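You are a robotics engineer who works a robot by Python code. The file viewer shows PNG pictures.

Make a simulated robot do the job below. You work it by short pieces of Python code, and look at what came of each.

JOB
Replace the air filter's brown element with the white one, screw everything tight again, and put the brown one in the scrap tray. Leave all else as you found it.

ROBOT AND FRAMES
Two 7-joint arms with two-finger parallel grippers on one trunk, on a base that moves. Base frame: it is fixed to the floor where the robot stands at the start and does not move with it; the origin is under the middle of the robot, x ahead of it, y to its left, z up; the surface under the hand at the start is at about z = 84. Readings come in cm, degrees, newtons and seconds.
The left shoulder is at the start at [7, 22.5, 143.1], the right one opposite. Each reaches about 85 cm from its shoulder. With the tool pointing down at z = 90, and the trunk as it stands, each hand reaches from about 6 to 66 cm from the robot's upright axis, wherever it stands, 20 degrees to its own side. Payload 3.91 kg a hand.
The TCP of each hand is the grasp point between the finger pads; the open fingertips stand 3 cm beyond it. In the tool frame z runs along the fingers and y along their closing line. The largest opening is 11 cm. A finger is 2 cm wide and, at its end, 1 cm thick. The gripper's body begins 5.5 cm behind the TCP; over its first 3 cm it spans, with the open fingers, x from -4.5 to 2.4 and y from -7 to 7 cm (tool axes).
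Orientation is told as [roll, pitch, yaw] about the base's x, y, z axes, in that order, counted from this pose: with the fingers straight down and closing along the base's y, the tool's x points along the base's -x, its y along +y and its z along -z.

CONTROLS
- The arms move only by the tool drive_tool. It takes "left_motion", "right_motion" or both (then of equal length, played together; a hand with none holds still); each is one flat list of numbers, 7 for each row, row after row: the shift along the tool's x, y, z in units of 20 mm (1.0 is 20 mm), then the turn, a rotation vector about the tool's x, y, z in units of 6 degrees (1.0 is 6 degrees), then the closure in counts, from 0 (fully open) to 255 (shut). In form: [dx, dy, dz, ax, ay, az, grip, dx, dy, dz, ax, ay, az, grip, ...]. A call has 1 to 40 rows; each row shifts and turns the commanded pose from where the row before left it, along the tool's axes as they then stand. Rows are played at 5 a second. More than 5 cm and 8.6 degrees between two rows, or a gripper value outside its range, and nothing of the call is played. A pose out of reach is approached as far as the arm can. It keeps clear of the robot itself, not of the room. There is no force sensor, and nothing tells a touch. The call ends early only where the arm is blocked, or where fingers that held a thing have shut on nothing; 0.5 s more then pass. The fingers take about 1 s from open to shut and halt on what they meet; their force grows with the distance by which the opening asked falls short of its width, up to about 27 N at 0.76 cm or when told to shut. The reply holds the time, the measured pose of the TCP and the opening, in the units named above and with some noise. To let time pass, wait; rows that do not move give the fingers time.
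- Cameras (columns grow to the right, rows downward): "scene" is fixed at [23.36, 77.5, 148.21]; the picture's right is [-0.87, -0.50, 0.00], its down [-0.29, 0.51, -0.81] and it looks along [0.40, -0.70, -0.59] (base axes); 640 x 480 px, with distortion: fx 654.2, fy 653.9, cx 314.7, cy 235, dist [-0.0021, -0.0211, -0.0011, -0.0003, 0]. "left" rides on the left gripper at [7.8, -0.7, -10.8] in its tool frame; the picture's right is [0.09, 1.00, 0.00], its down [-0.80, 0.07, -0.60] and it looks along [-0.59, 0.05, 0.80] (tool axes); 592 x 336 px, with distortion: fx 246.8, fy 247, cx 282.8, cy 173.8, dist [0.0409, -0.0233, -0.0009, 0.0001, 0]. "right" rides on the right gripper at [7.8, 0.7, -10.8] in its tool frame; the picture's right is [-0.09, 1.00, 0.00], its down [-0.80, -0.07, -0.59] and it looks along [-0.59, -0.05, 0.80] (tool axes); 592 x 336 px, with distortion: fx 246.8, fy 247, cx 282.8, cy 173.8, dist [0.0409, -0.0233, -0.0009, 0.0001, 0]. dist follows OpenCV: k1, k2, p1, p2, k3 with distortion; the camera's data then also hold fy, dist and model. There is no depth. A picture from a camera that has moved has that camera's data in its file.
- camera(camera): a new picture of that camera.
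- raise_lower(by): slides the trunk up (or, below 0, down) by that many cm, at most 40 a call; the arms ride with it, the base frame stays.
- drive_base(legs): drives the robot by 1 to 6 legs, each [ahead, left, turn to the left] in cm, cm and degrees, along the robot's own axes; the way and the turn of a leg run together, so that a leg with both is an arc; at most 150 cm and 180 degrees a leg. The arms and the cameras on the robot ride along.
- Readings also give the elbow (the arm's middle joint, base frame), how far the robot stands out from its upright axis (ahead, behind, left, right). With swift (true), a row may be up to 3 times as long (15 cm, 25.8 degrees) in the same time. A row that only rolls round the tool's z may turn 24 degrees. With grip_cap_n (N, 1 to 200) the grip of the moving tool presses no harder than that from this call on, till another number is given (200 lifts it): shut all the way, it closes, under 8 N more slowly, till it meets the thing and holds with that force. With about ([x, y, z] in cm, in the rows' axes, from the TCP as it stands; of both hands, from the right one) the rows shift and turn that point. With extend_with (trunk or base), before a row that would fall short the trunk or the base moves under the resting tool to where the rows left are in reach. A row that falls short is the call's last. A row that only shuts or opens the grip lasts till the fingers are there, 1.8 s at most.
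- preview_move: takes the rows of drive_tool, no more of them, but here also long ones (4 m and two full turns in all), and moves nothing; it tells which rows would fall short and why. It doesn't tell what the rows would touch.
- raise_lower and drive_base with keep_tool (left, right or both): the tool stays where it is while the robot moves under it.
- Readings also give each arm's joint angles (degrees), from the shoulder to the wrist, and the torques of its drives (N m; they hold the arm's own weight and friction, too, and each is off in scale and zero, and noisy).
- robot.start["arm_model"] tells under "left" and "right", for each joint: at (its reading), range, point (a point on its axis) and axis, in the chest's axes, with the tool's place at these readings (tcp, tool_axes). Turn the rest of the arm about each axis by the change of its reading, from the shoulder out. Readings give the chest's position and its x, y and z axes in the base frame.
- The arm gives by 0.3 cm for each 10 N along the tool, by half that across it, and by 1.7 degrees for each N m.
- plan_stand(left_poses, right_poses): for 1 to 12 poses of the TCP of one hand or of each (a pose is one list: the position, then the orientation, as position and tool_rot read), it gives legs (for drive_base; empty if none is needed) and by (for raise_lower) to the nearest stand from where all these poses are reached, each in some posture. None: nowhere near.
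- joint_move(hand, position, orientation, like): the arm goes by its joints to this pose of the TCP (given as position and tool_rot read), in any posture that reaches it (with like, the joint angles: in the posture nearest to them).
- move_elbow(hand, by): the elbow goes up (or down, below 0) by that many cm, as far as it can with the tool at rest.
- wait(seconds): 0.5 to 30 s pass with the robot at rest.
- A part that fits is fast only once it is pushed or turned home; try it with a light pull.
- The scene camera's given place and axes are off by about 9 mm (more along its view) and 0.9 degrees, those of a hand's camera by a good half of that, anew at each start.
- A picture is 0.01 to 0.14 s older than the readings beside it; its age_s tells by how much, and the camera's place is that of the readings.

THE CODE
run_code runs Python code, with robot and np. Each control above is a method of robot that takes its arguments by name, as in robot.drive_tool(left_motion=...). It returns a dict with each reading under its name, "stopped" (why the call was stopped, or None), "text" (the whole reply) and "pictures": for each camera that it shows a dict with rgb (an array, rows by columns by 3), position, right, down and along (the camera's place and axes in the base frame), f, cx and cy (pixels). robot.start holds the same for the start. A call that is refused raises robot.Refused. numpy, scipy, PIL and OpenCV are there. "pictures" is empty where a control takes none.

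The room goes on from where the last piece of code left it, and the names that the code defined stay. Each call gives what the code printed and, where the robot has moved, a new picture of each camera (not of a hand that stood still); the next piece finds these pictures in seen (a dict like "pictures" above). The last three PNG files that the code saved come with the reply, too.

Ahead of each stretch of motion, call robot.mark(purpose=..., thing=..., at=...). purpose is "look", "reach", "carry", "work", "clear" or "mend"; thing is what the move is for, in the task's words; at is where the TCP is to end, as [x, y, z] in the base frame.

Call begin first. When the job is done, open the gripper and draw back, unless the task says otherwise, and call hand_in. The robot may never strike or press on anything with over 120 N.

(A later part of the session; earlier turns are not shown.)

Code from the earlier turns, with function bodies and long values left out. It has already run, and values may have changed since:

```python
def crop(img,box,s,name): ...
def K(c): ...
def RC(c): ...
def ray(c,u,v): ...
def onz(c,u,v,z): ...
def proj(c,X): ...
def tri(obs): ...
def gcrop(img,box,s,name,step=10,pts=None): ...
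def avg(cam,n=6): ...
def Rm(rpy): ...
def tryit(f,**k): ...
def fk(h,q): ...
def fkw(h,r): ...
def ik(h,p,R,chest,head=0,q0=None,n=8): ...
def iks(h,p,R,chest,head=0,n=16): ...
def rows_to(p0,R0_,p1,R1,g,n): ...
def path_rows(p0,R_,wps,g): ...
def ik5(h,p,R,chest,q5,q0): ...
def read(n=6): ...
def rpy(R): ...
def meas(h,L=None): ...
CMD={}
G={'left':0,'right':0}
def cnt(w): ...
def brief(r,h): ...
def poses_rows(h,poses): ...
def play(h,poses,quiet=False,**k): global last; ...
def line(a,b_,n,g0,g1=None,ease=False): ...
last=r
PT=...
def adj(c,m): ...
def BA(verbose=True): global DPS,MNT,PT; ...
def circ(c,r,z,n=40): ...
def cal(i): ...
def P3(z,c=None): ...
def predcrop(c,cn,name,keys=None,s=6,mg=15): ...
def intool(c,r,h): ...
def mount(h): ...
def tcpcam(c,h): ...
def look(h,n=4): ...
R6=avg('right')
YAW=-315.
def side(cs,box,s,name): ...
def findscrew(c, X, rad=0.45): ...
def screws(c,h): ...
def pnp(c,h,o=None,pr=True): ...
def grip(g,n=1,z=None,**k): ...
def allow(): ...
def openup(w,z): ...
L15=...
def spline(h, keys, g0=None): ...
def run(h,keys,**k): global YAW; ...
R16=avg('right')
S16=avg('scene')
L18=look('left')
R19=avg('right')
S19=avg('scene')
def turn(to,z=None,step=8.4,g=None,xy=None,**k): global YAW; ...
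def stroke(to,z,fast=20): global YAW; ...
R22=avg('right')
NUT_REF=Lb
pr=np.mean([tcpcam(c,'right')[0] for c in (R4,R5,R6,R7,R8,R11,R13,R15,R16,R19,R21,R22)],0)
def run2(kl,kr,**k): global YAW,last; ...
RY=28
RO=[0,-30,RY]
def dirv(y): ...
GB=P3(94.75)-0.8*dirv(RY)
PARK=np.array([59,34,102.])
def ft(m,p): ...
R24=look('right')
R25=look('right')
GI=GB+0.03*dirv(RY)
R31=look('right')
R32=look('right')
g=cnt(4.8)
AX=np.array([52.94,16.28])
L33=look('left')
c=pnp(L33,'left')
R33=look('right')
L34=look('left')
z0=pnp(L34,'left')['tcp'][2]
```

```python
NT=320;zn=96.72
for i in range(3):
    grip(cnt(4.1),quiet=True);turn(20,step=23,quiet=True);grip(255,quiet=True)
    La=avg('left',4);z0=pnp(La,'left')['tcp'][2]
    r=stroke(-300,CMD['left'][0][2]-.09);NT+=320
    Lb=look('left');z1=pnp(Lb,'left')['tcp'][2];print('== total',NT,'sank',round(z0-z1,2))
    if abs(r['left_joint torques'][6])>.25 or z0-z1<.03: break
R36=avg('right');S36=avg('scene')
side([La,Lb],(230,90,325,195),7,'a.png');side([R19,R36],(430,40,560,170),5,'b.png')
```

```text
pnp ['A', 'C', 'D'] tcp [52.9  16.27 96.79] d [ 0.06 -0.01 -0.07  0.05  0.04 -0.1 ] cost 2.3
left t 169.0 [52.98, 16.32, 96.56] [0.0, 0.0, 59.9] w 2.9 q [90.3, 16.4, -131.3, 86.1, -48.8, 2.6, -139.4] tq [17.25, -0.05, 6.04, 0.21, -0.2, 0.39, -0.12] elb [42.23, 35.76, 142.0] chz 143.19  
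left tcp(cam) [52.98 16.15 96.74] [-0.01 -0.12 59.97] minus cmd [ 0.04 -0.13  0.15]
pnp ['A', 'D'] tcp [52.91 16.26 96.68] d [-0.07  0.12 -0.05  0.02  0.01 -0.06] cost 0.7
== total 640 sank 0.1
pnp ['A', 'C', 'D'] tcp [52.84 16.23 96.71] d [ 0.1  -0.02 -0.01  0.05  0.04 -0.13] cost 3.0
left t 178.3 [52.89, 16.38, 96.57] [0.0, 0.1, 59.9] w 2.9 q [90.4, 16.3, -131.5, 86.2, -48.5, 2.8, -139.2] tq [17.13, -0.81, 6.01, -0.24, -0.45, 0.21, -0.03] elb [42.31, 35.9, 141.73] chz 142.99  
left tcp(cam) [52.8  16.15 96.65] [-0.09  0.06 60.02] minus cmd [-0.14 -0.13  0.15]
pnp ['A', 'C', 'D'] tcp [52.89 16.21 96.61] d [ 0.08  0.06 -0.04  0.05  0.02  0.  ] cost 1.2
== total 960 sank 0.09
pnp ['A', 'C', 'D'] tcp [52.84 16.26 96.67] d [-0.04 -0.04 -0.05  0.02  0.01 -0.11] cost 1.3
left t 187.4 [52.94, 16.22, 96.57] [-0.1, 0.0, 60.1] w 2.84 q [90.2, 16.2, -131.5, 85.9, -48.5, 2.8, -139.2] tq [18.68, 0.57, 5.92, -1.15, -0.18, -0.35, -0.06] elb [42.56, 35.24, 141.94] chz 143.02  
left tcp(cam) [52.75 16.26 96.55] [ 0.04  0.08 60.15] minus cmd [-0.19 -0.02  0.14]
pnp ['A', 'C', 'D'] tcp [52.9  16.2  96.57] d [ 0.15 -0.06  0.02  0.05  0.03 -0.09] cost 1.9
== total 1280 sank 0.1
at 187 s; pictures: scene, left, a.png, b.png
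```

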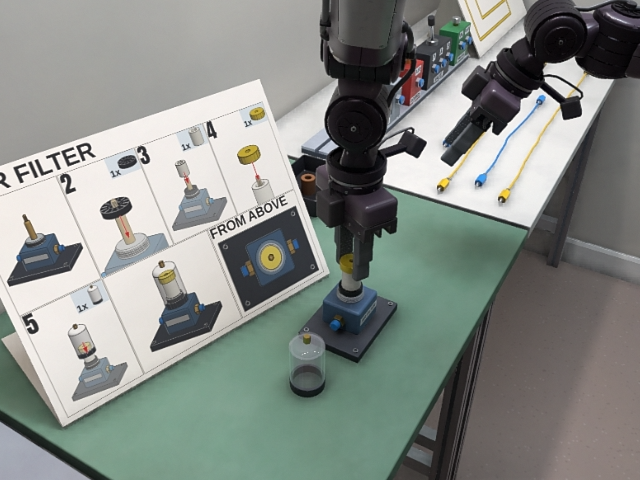

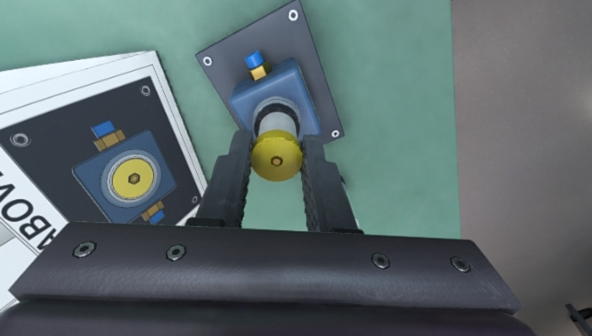

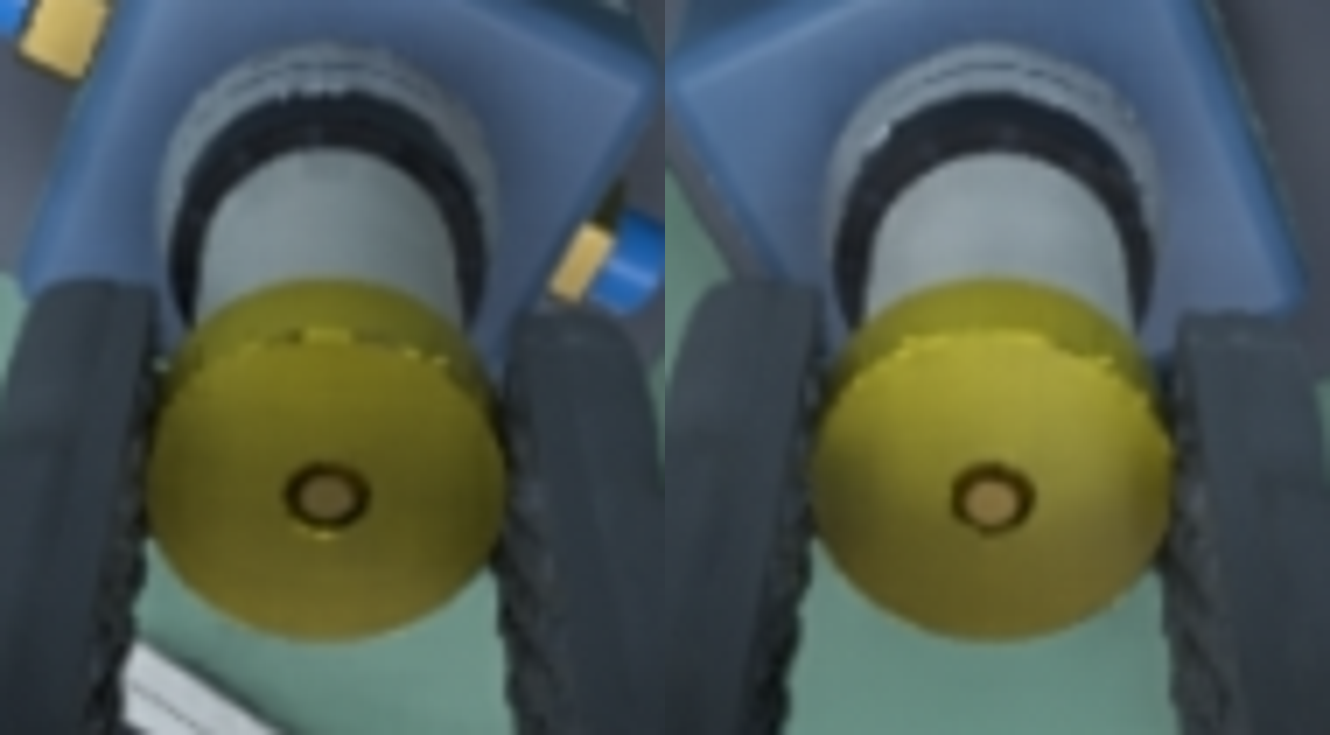

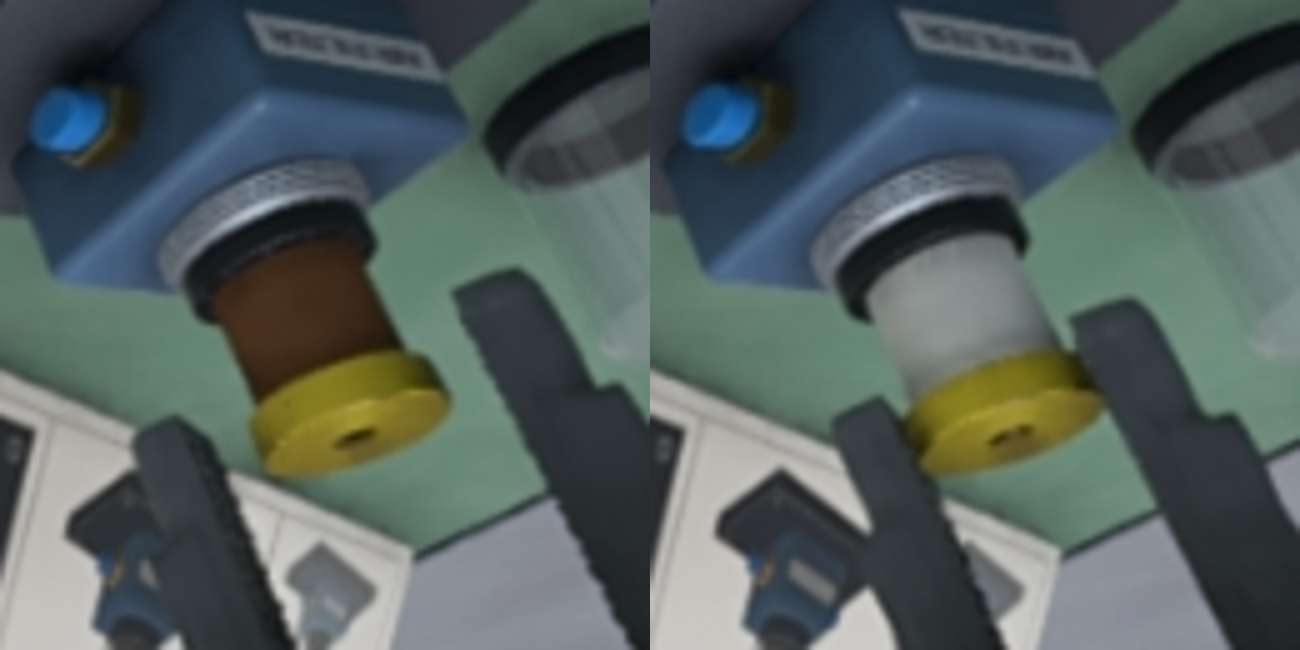

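```python
grip(cnt(4.1),quiet=True);turn(20,step=23,quiet=True);grip(255,quiet=True)
La=avg('left',4);z0=pnp(La,'left')['tcp'][2]
def status():
    c=avg('left',4);d=pnp(c,'left',pr=False);y=rpy(tcpcam(c,'left')[1])[2]
    print('yaw',YAW,'lag',round((y-YAW+180)%360-180,2),'tq7',last['left_joint torques'][6],'w',last['left_grip_width'],'tcp',d['tcp']);return c
turn(-110,CMD['left'][0][2]-.04,quiet=True);Lb=status()
while YAW>-290 and abs(last['left_joint torques'][6]+.04)<.2:
    turn(YAW-24,CMD['left'][0][2]-.005,quiet=True);Lb=status()
R37=avg('right')
side([La,Lb],(230,90,325,195),7,'a.png');side([R19,R37],(430,40,560,170),5,'b.png')
```

```text
pnp ['A', 'C', 'D'] tcp [52.82 16.24 96.58] d [-0.03  0.09 -0.02  0.02  0.02 -0.07] cost 1.3
yaw -110 lag 0.19 tq7 -0.11 w 2.86 tcp [52.98 16.42 96.54]
yaw -134 lag 0.34 tq7 -0.16 w 2.86 tcp [53.   16.37 96.55]
yaw -158 lag 0.65 tq7 -0.41 w 2.83 tcp [52.97 16.29 96.55]
at 198 s; pictures: scene, left, a.png, b.png
```

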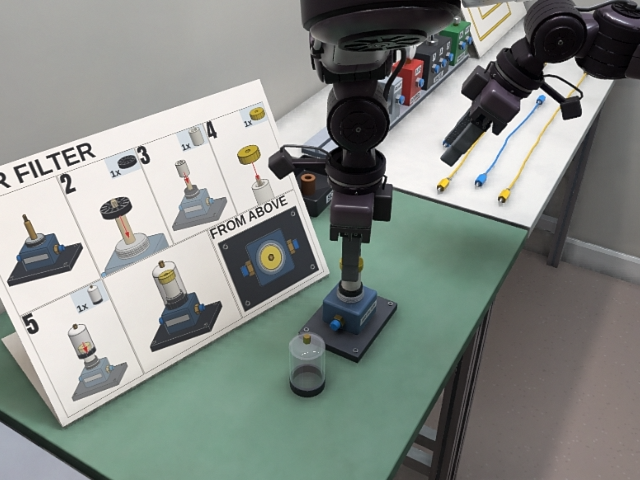

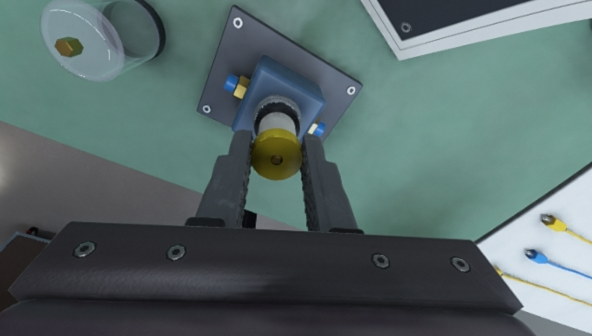

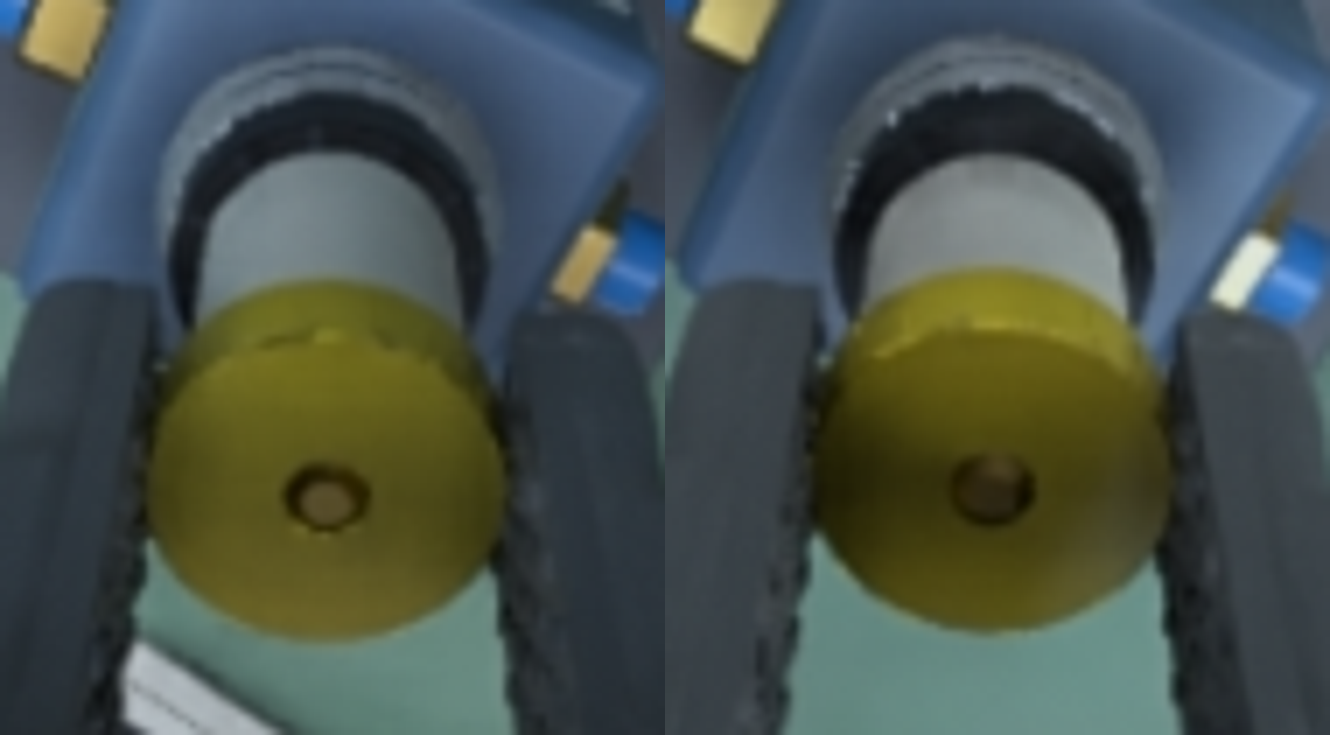

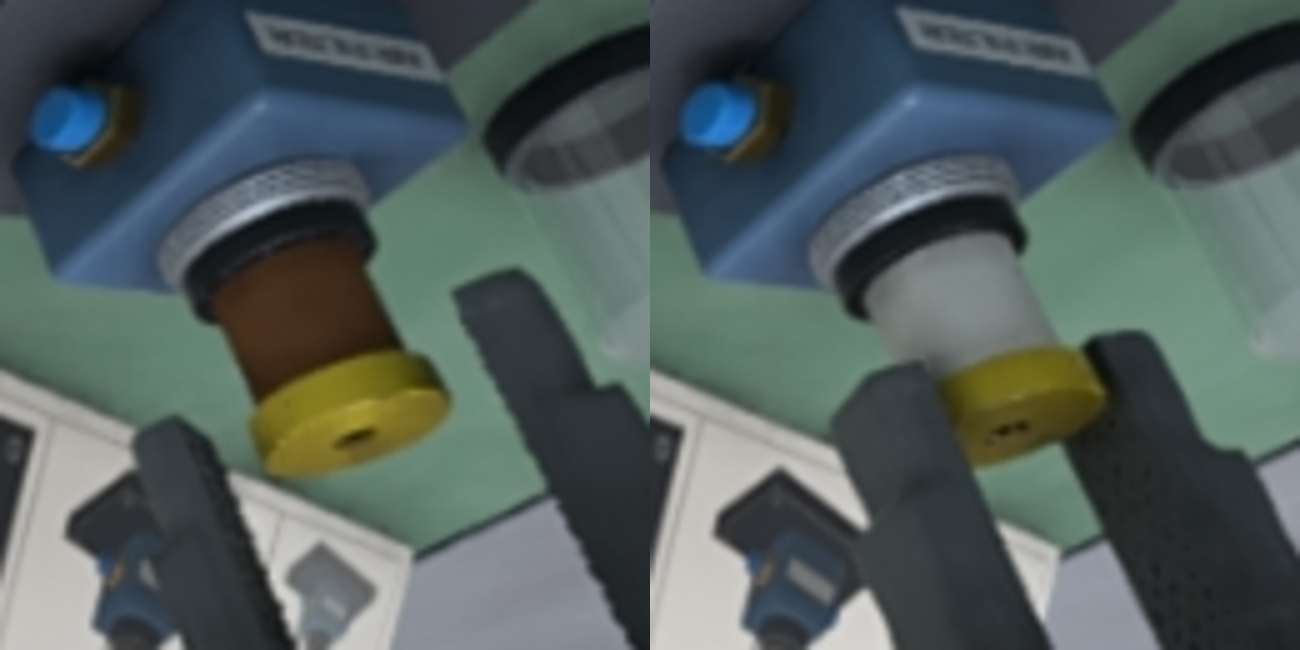

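```python
turn(YAW-16,quiet=True);Lc=status()
R38=avg('right');S38=avg('scene')
side([Lb,Lc],(230,90,325,195),7,'a.png');side([R19,R38],(430,40,560,170),5,'b.png');side([S19,S38],(320,230,390,320),9,'c.png')
```

```text
yaw -174 lag 0.55 tq7 -0.47 w 2.9 tcp [52.82 16.27 96.52]
at 199 s; pictures: scene, left, a.png, b.png, c.png
```

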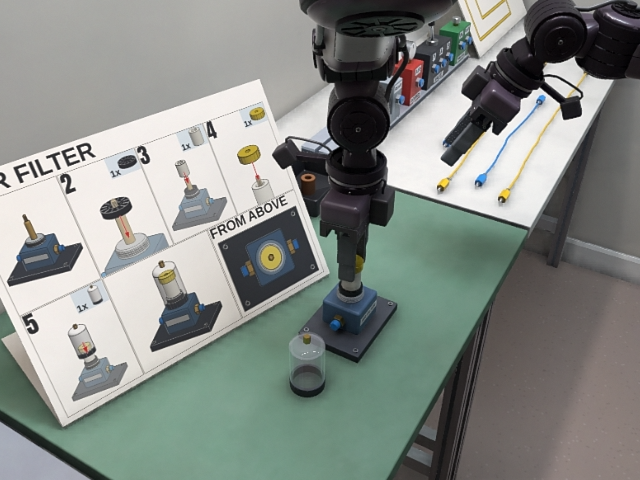

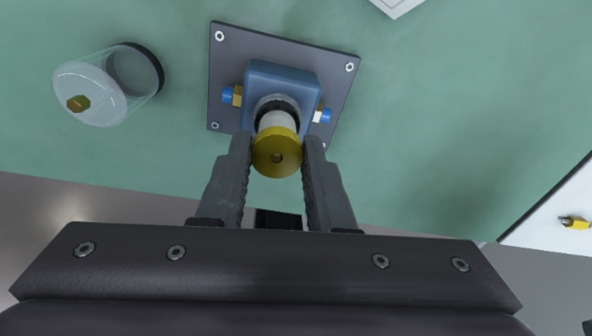

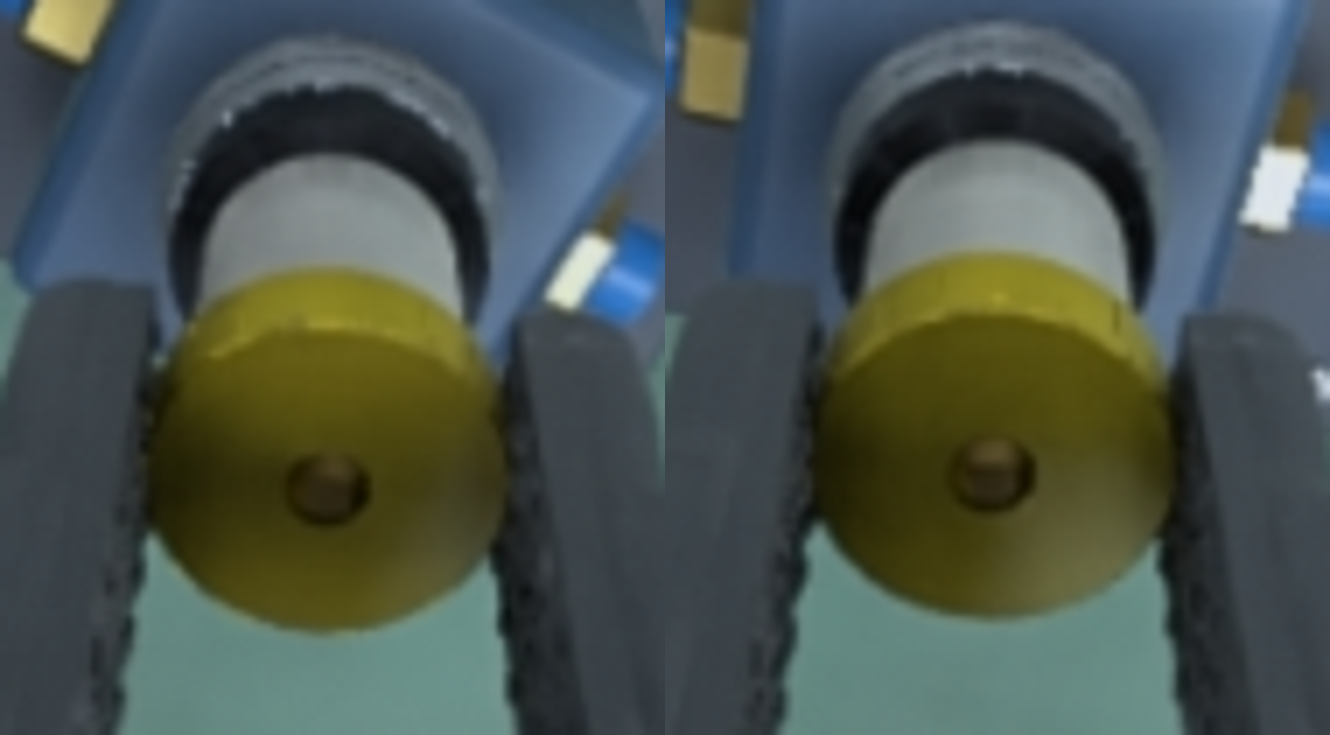

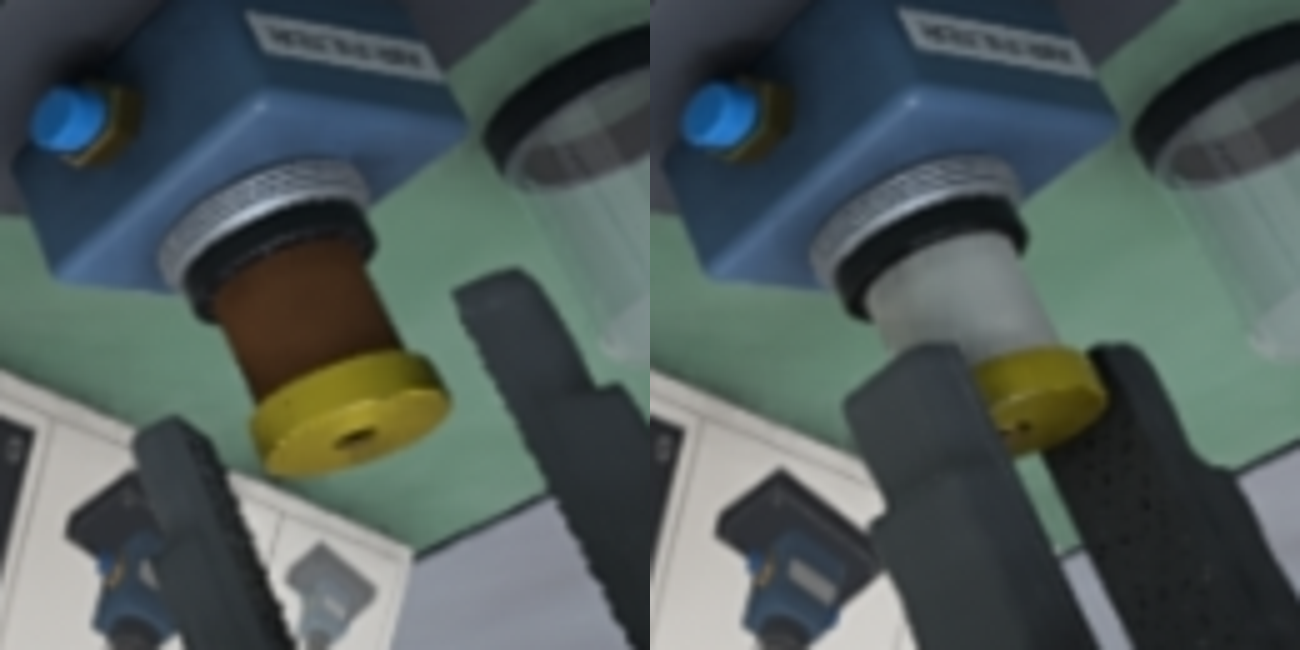

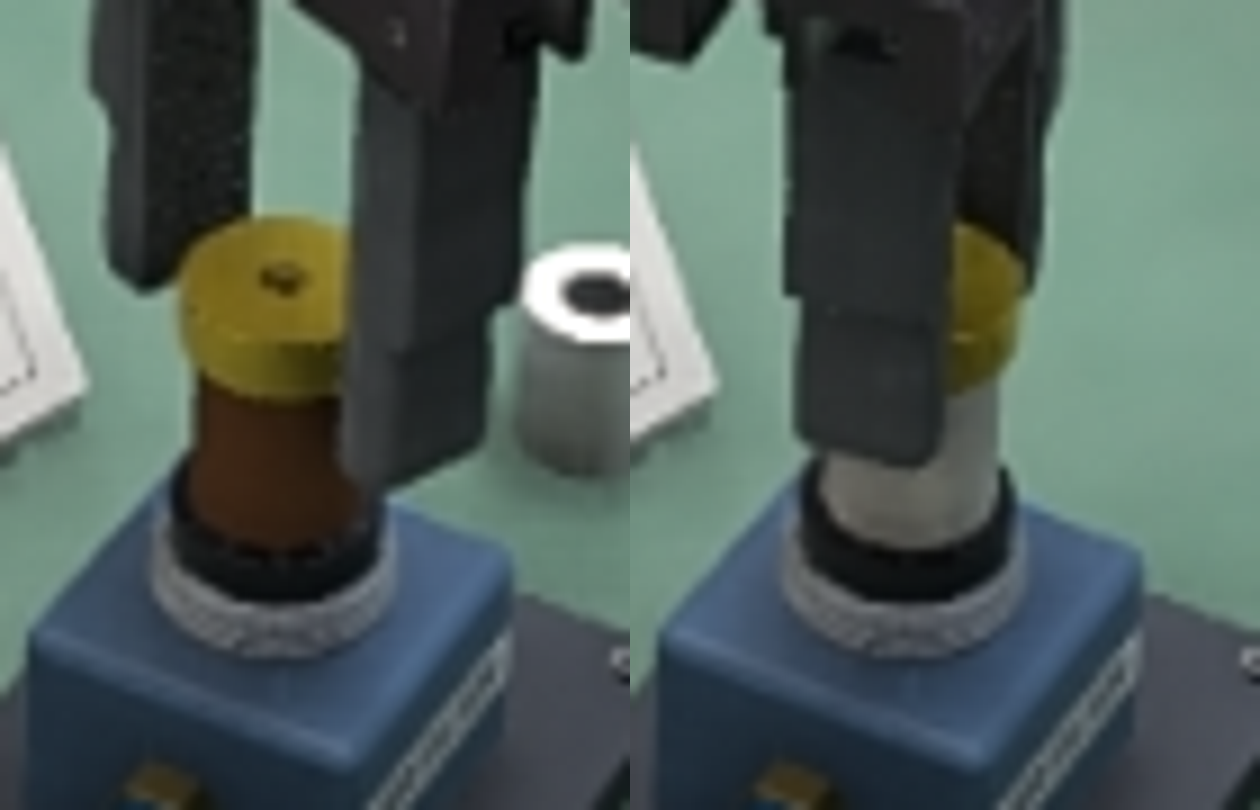

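```python
c18=pnp(L18,'left',pr=False)
X,res=tri([(c18,215+(941-625)/5-.5,85+680/5-.5),(cal(6),306.3,335.5)]);print(X,res,onz(c18,215+(941-625)/5-.5,85+680/5-.5,92.26))
BW=onz(c18,215+(941-625)/5-.5,85+680/5-.5,92.26)[:2];print(BW)
assert np.linalg.norm(BW-[52.44,28.4])<.25
robot.mark(purpose='clear',thing='yellow nut',at=P3(99.3).tolist())
grip(cnt(4.6),quiet=True)
robot.mark(purpose='reach',thing="air filter's bowl",at=P3(89.3,BW).tolist())
r=run('left',[(3,P3(99.2,AX+[0,.3]),[0,0,-156],cnt(5.2)),(7,P3(98.5,BW+[0,-3]),[0,0,-124],cnt(6)),(9,P3(96,BW),[0,0,-108],cnt(6)),(12,P3(90.6,BW),[0,0,-86],cnt(5.8)),(14,P3(89.3,BW),[0,0,-80],cnt(5.8))])
L39=look('left');R39=avg('right');S39=avg('scene')
side([L15,L39],(215,85,340,235),5,'a.png');side([R16,R39],(430,40,560,170),5,'b.png');side([S16,S39],(320,230,390,320),9,'c.png')
```

```text
[52.43 28.41 92.23] [0.014273664754404091, 0.014273664754424162] [52.45 28.4  92.26]
[52.45 28.4 ]
max step 2.88 8.37
left t 203.6 [52.41, 28.41, 89.47] [-0.1, 0.1, -80.0] w 5.71 q [66.3, 37.3, -107.2, 76.9, -54.9, -11.5, 48.9] tq [15.37, 1.14, 6.5, 1.57, -0.13, -0.1, -0.05] elb [35.75, 45.01, 132.5] chz 143.05  
left tcp(cam) [52.38 28.26 89.52] [ -0.08   0.06 -80.01] minus cmd [-0.06 -0.13  0.22]
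at 204 s; pictures: scene, left, a.png, b.png, c.png
```

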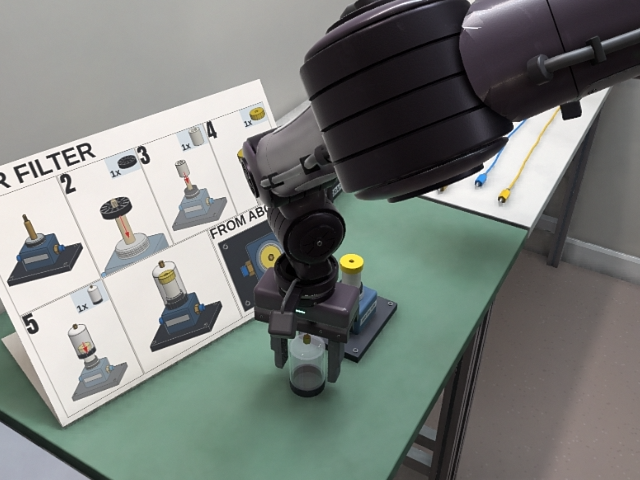

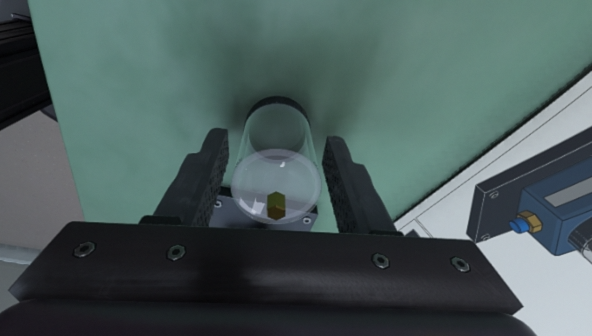

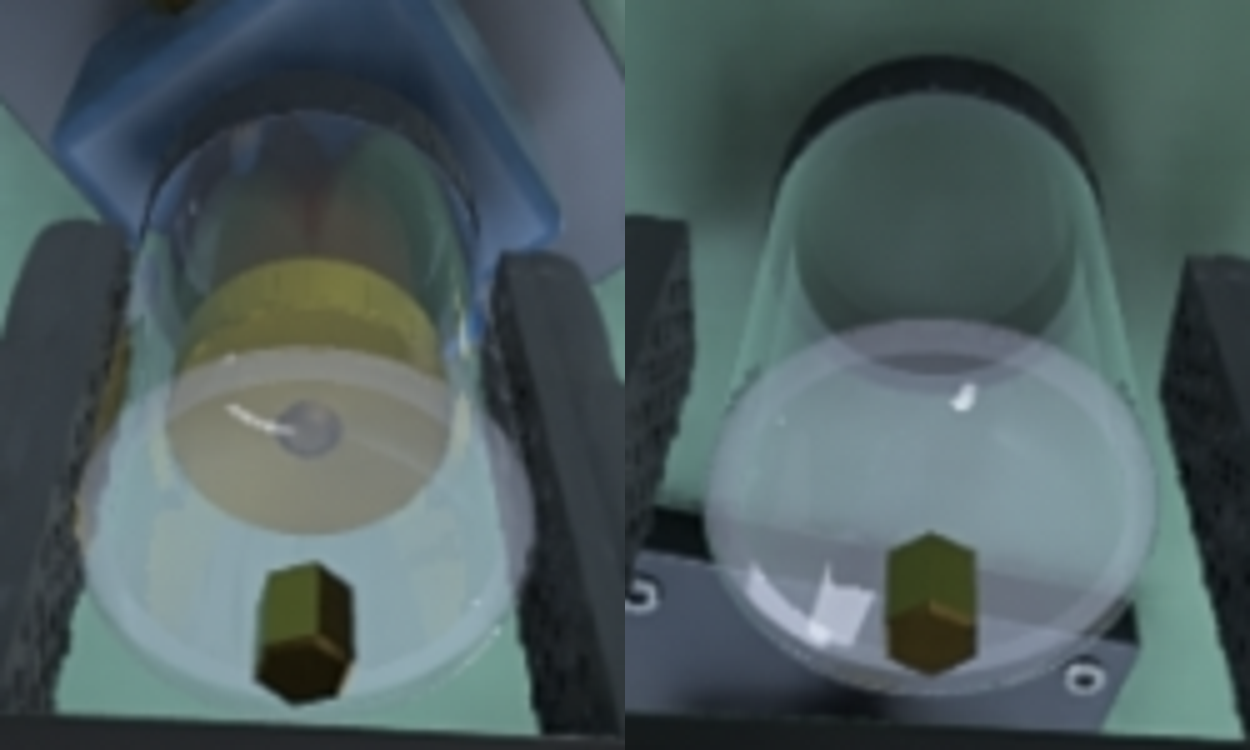

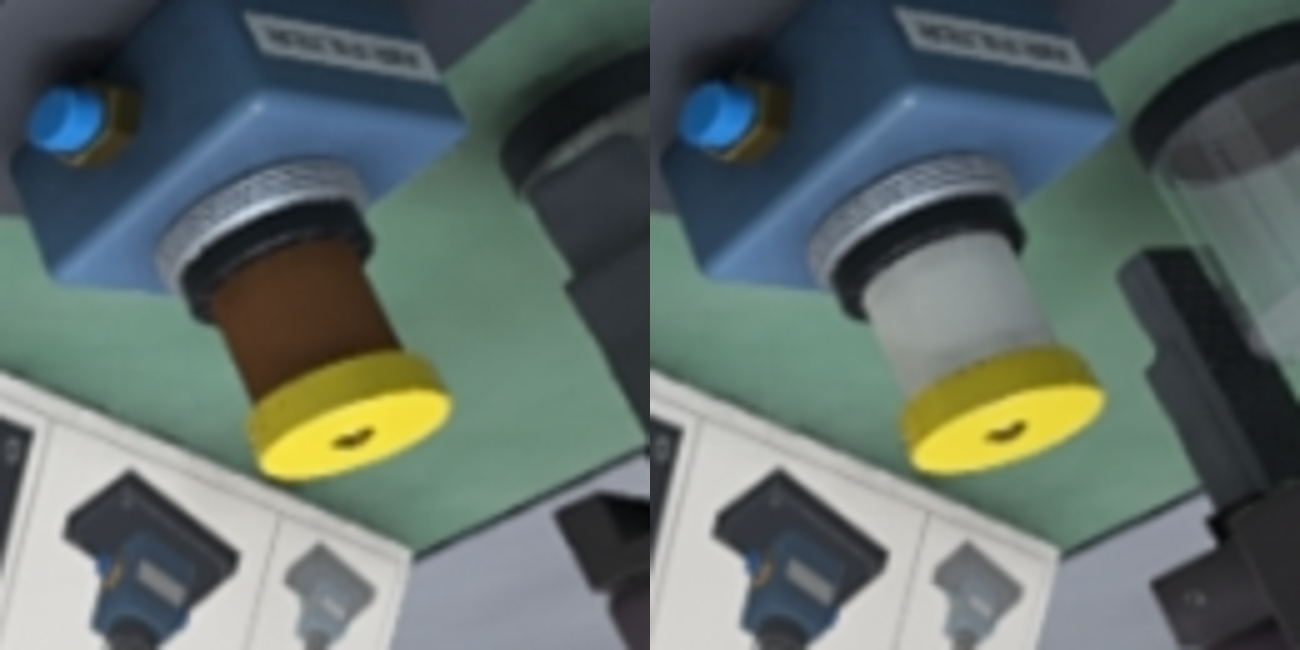

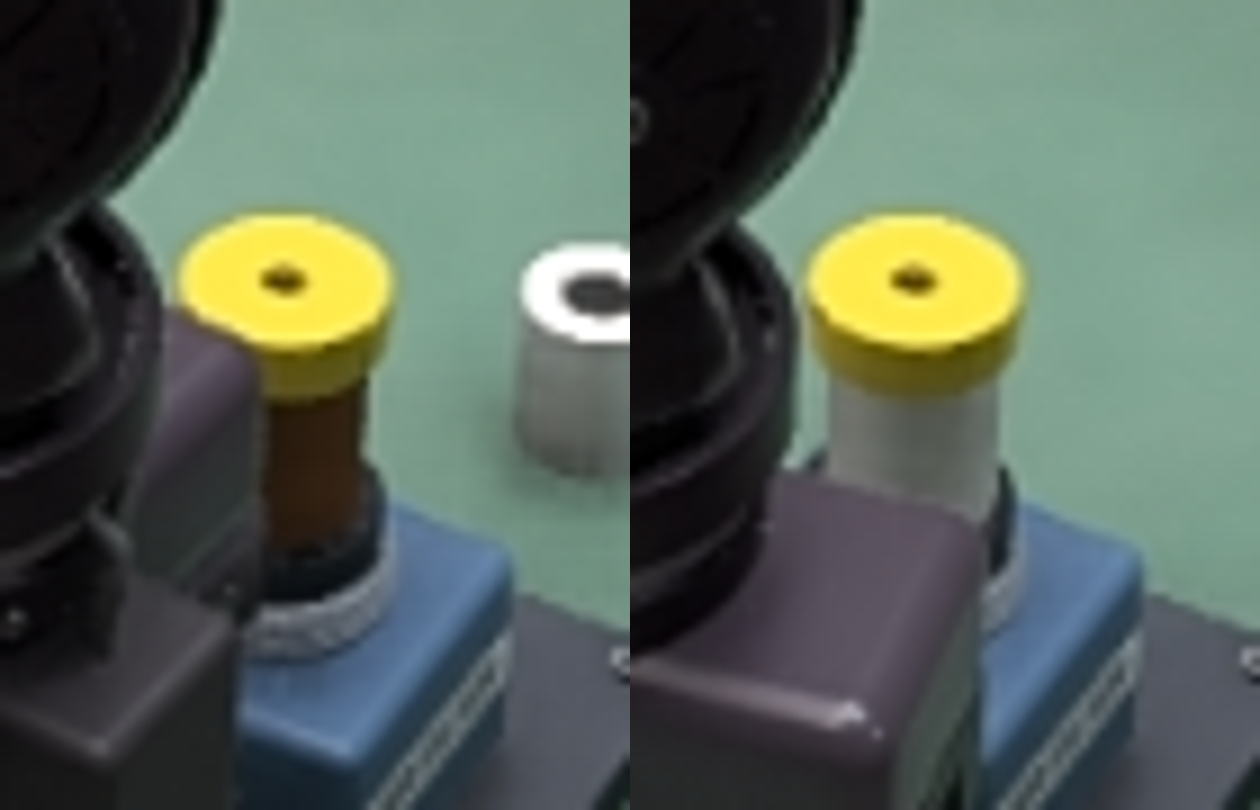

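```python
p=P3(89.25,BW+[.02,.12])
r=play('left',[(p,Rm([0,0,YAW]),G['left']),(p,Rm([0,0,YAW]),255)])
L40=look('left')
assert 4<r['left_grip_width']<4.4
robot.mark(purpose='carry',thing="air filter's bowl",at=P3(95.1).tolist())
r=run('left',[(2,p+[0,0,2.5],[0,0,-74],255),(6,P3(100.3,BW+[0,-1.5]),[0,0,-43],255),(9,P3(102.2,AX+[0,4]),[0,0,-19],255),(12,P3(101.6),[0,0,5],255),(14,P3(100.3),[0,0,17],255),(18,P3(96.9),[0,0,20],255),(19,P3(96.6),[0,0,20],255)])
L41=look('left');c=pnp(L41,'left');R41=avg('right');S41=avg('scene')
side([L15,L40,L41],(225,85,330,235),4.2,'a.png')
c2=pnp(R41,'right',o=None) if len(screws(R41,'right'))>=2 else adj(R41,MNT['right'])
zb=c['tcp'][2]-5.35
gcrop(R41['rgb'],(440,55,560,175),8,'b.png',pts=proj(c2,np.vstack([circ(AX,2.2,zb),circ(AX,2.2,zb+1.25),circ(AX,1.5,94.93)])))
gcrop(S41['rgb'],(320,230,390,320),10,'c.png',pts=proj(cal(6),np.vstack([circ(AX,2.2,zb),circ(AX,2.2,zb+1.25)])))
```

```text
left t 205.0 [52.39, 28.52, 89.34] [0.0, 0.2, -80.2] w 4.24 q [66.2, 37.5, -107.2, 77.0, -54.7, -11.8, 48.8] tq [15.98, 1.61, 6.58, 1.4, -0.04, -0.02, -0.04] elb [35.56, 45.35, 132.59] chz 143.05  
left tcp(cam) [52.41 28.53 89.46] [  0.12   0.21 -80.06] minus cmd [-0.06  0.01  0.21]
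max step 2.76 8.88
Traceback (most recent call last):
  File "code51", line 7, in <module>
    r=run('left',[(2,p+[0,0,2.5],[0,0,-74],255),(6,P3(100.3,BW+[0,-1.5]),[0,0,-43],255),(9,P3(102.2,AX+[0,4]),[0,0,-19],255),(12,P3(101.6),[0,0,5],255),(14,P3(100.3),[0,0,17],255),(18,P3(96.9),[0,0,20],255),(19,P3(96.6),[0,0,20],255)])
  File "code32", line 15, in run
    r=play(h,ps,**k)
  File "code15", line 28, in play
    r=robot.drive_tool(**{h+'_motion':rows},**k);last=r;LOG.append(r)
Refused: row 5 steps farther than a row can; nothing moved
at 205 s; pictures: scene, left
```

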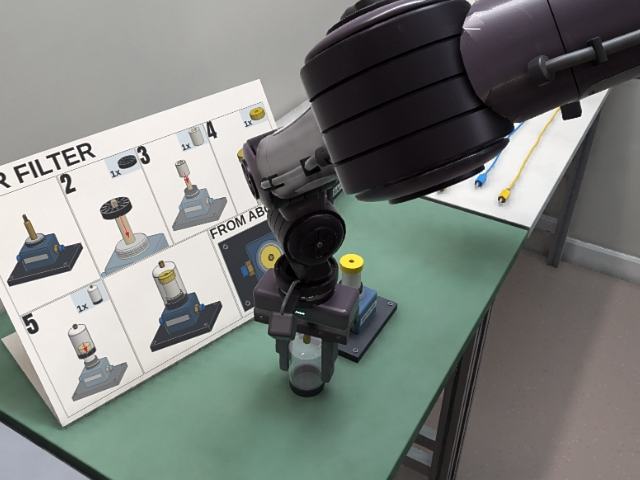

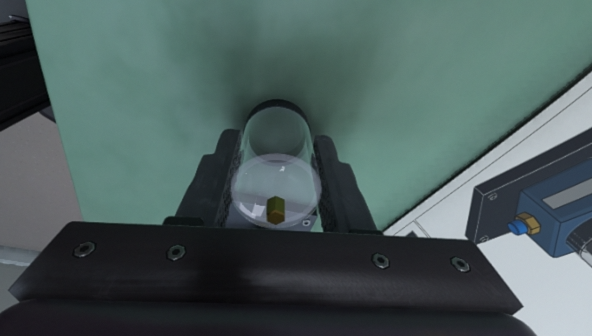

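```python
r=run('left',[(2,p+[0,0,2.5],[0,0,-72],255),(6,P3(100.3,BW+[0,-1.5]),[0,0,-43],255),(9,P3(102.2,AX+[0,4]),[0,0,-20],255),(12,P3(101.7),[0,0,2],255),(14,P3(100.5),[0,0,14],255),(18,P3(96.9),[0,0,20],255),(19,P3(96.6),[0,0,20],255)])
L41=look('left');c=pnp(L41,'left');R41=avg('right');S41=avg('scene')
side([L15,L40,L41],(225,85,330,235),4.2,'a.png')
c2=pnp(R41,'right',o=None) if len(screws(R41,'right'))>=2 else adj(R41,MNT['right'])
zb=c['tcp'][2]-5.35
gcrop(R41['rgb'],(440,55,560,175),8,'b.png',pts=proj(c2,np.vstack([circ(AX,2.2,zb),circ(AX,2.2,zb+1.25),circ(AX,1.5,94.93)])))
gcrop(S41['rgb'],(320,230,390,320),10,'c.png',pts=proj(cal(6),np.vstack([circ(AX,2.2,zb),circ(AX,2.2,zb+1.25)])))
```

```text
max step 2.76 7.94
left t 209.1 [52.8, 16.34, 96.74] [0.1, 0.1, 19.9] w 4.24 q [69.3, 25.6, -98.2, 81.4, -69.8, -16.1, 164.1] tq [16.84, -0.34, 7.67, 2.5, 0.05, -0.05, -0.09] elb [39.06, 39.81, 133.09] chz 143.26  
left tcp(cam) [52.78 16.27 96.65] [-0.08 -0.19 19.97] minus cmd [-0.16 -0.01  0.05]
pnp ['A', 'B', 'C', 'D'] tcp [52.85 16.3  96.75] d [ 0.07  0.03  0.09  0.05  0.04 -0.06] cost 7.8
at 209 s; pictures: scene, left, a.png, b.png, c.png
```

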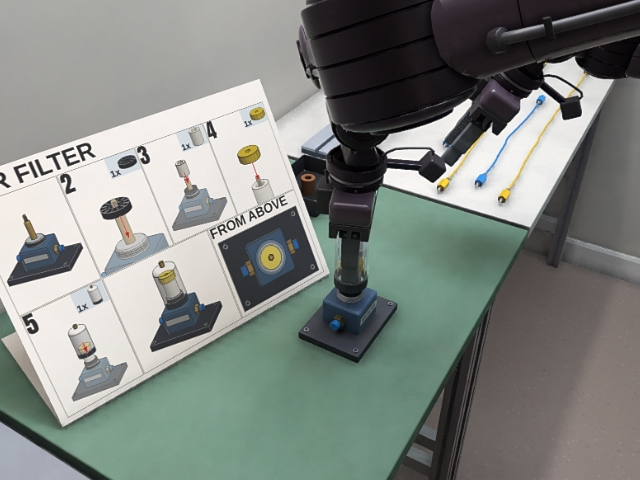

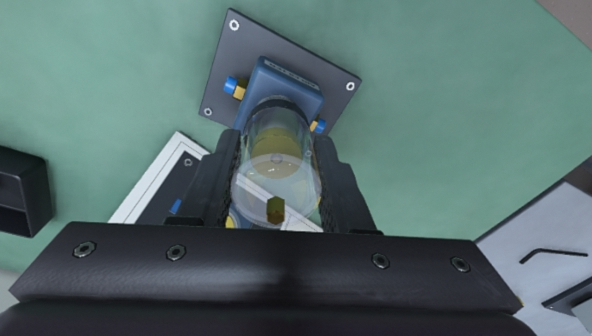

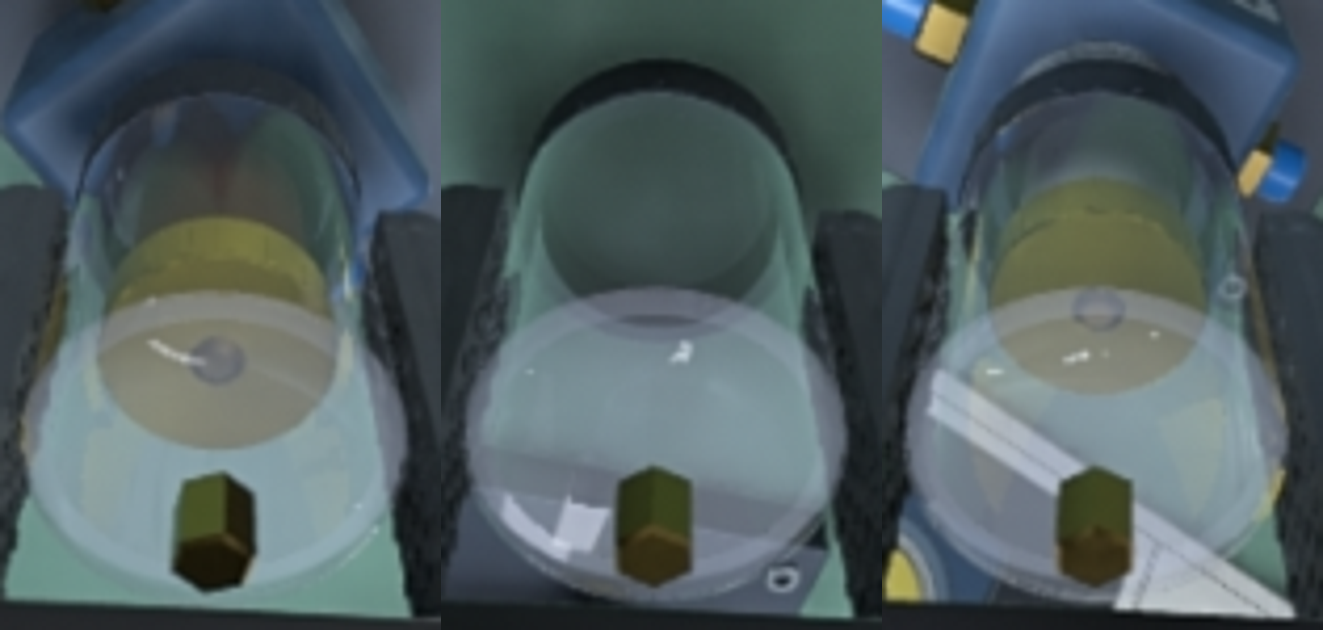

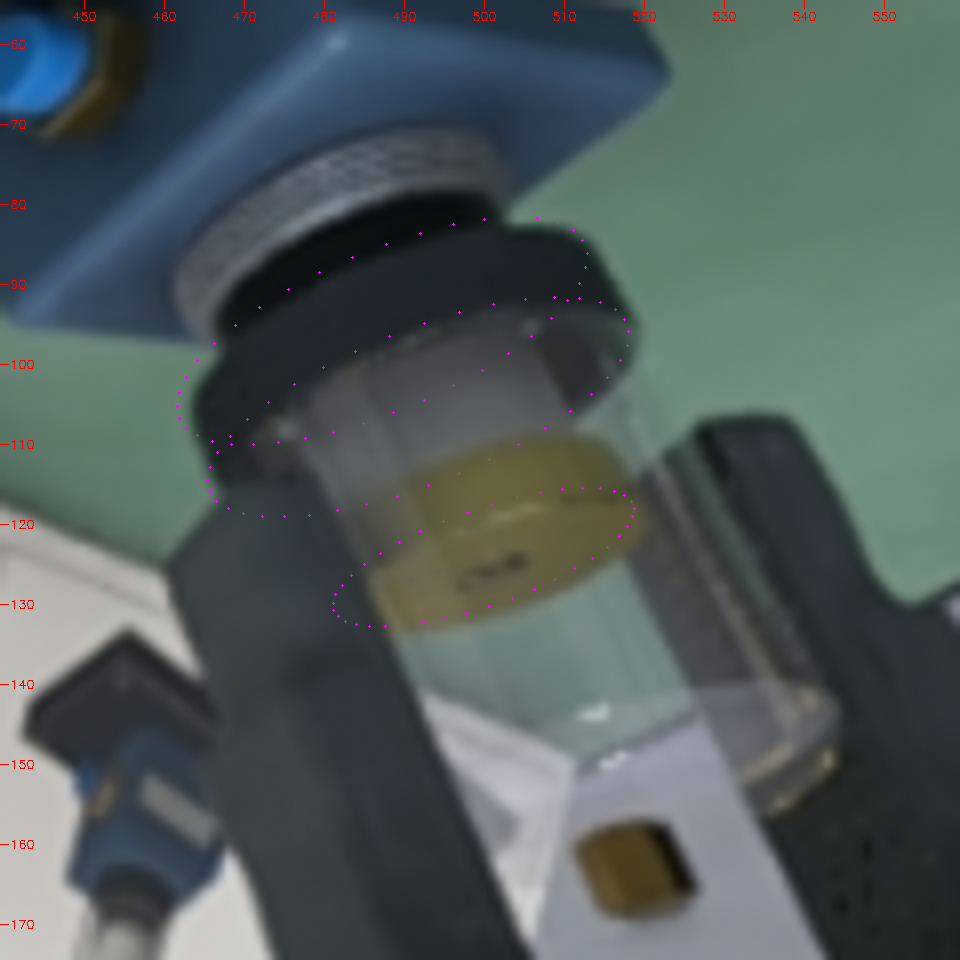

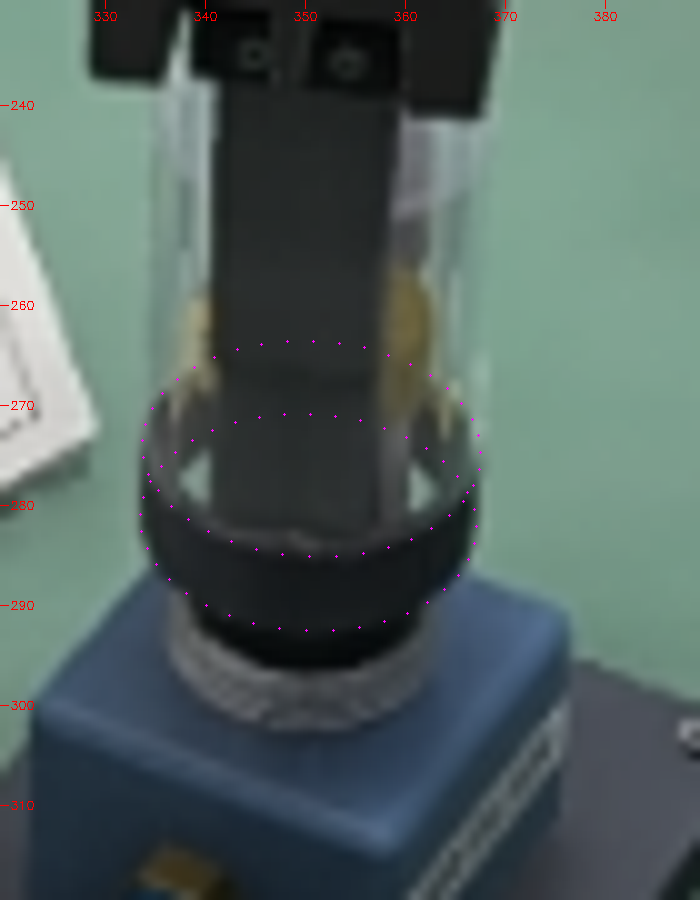

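```python
r=run('left',[(2,P3(95.8),[0,0,20],255),(5,P3(95.0),[0,0,20],255)])
def pz(c):
    o=screws(c,'left');y=rpy(tcpcam(c,'left')[1])[2]
    far=max('ABCD',key=lambda k:(PT[k][:2]-AX)@dirv(y)[:2])   # seen through the glass
    if len(o)>2: o.pop(far,None)
    return pnp(c,'left',o)['tcp'][2]
L42=look('left');z0=pz(L42)
if z0<95.33:
    robot.mark(purpose='work',thing="air filter's bowl (screw tight)",at=P3(94.55).tolist())
    r=turn(-300,94.83)
    L43=look('left');z1=pz(L43);print('sank',z0-z1)
    side([L42,L43],(215,85,340,235),5,'a.png');R43=avg('right');side([R6,R43],(430,40,560,170),5,'b.png')
else: side([L41,L42],(215,85,340,235),5,'a.png')
```

```text
max step 0.43 0.0
left t 210.4 [52.84, 16.41, 95.33] [0.0, 0.1, 19.9] w 4.24 q [67.8, 24.9, -98.8, 79.2, -67.9, -16.6, 162.6] tq [14.71, -1.08, 6.73, 2.21, 0.02, 0.12, -0.07] elb [38.75, 39.22, 132.58] chz 143.27  
left tcp(cam) [52.86 16.31 95.3 ] [-0.05 -0.17 19.93] minus cmd [-0.08  0.03  0.3 ]
pnp ['A', 'C', 'D'] tcp [52.87 16.26 95.23] d [ 0.01 -0.05 -0.07  0.04  0.03 -0.09] cost 1.8
left t 218.6 [52.82, 16.26, 94.96] [0.0, -0.1, 59.9] w 4.24 q [86.9, 16.6, -129.2, 83.6, -49.7, 0.8, -141.7] tq [18.9, -1.29, 7.55, -0.47, 0.17, 0.17, -0.12] elb [41.88, 35.75, 140.27] chz 142.94  
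left tcp(cam) [52.81 16.19 95.07] [-0.01 -0.09 59.96] minus cmd [-0.13 -0.09  0.24]
pnp ['A', 'C', 'D'] tcp [52.9  16.22 95.05] d [ 0.09  0.03 -0.02  0.04  0.02 -0.04] cost 0.8
sank 0.18194469483397313
at 219 s; pictures: scene, left, a.png, b.png
```

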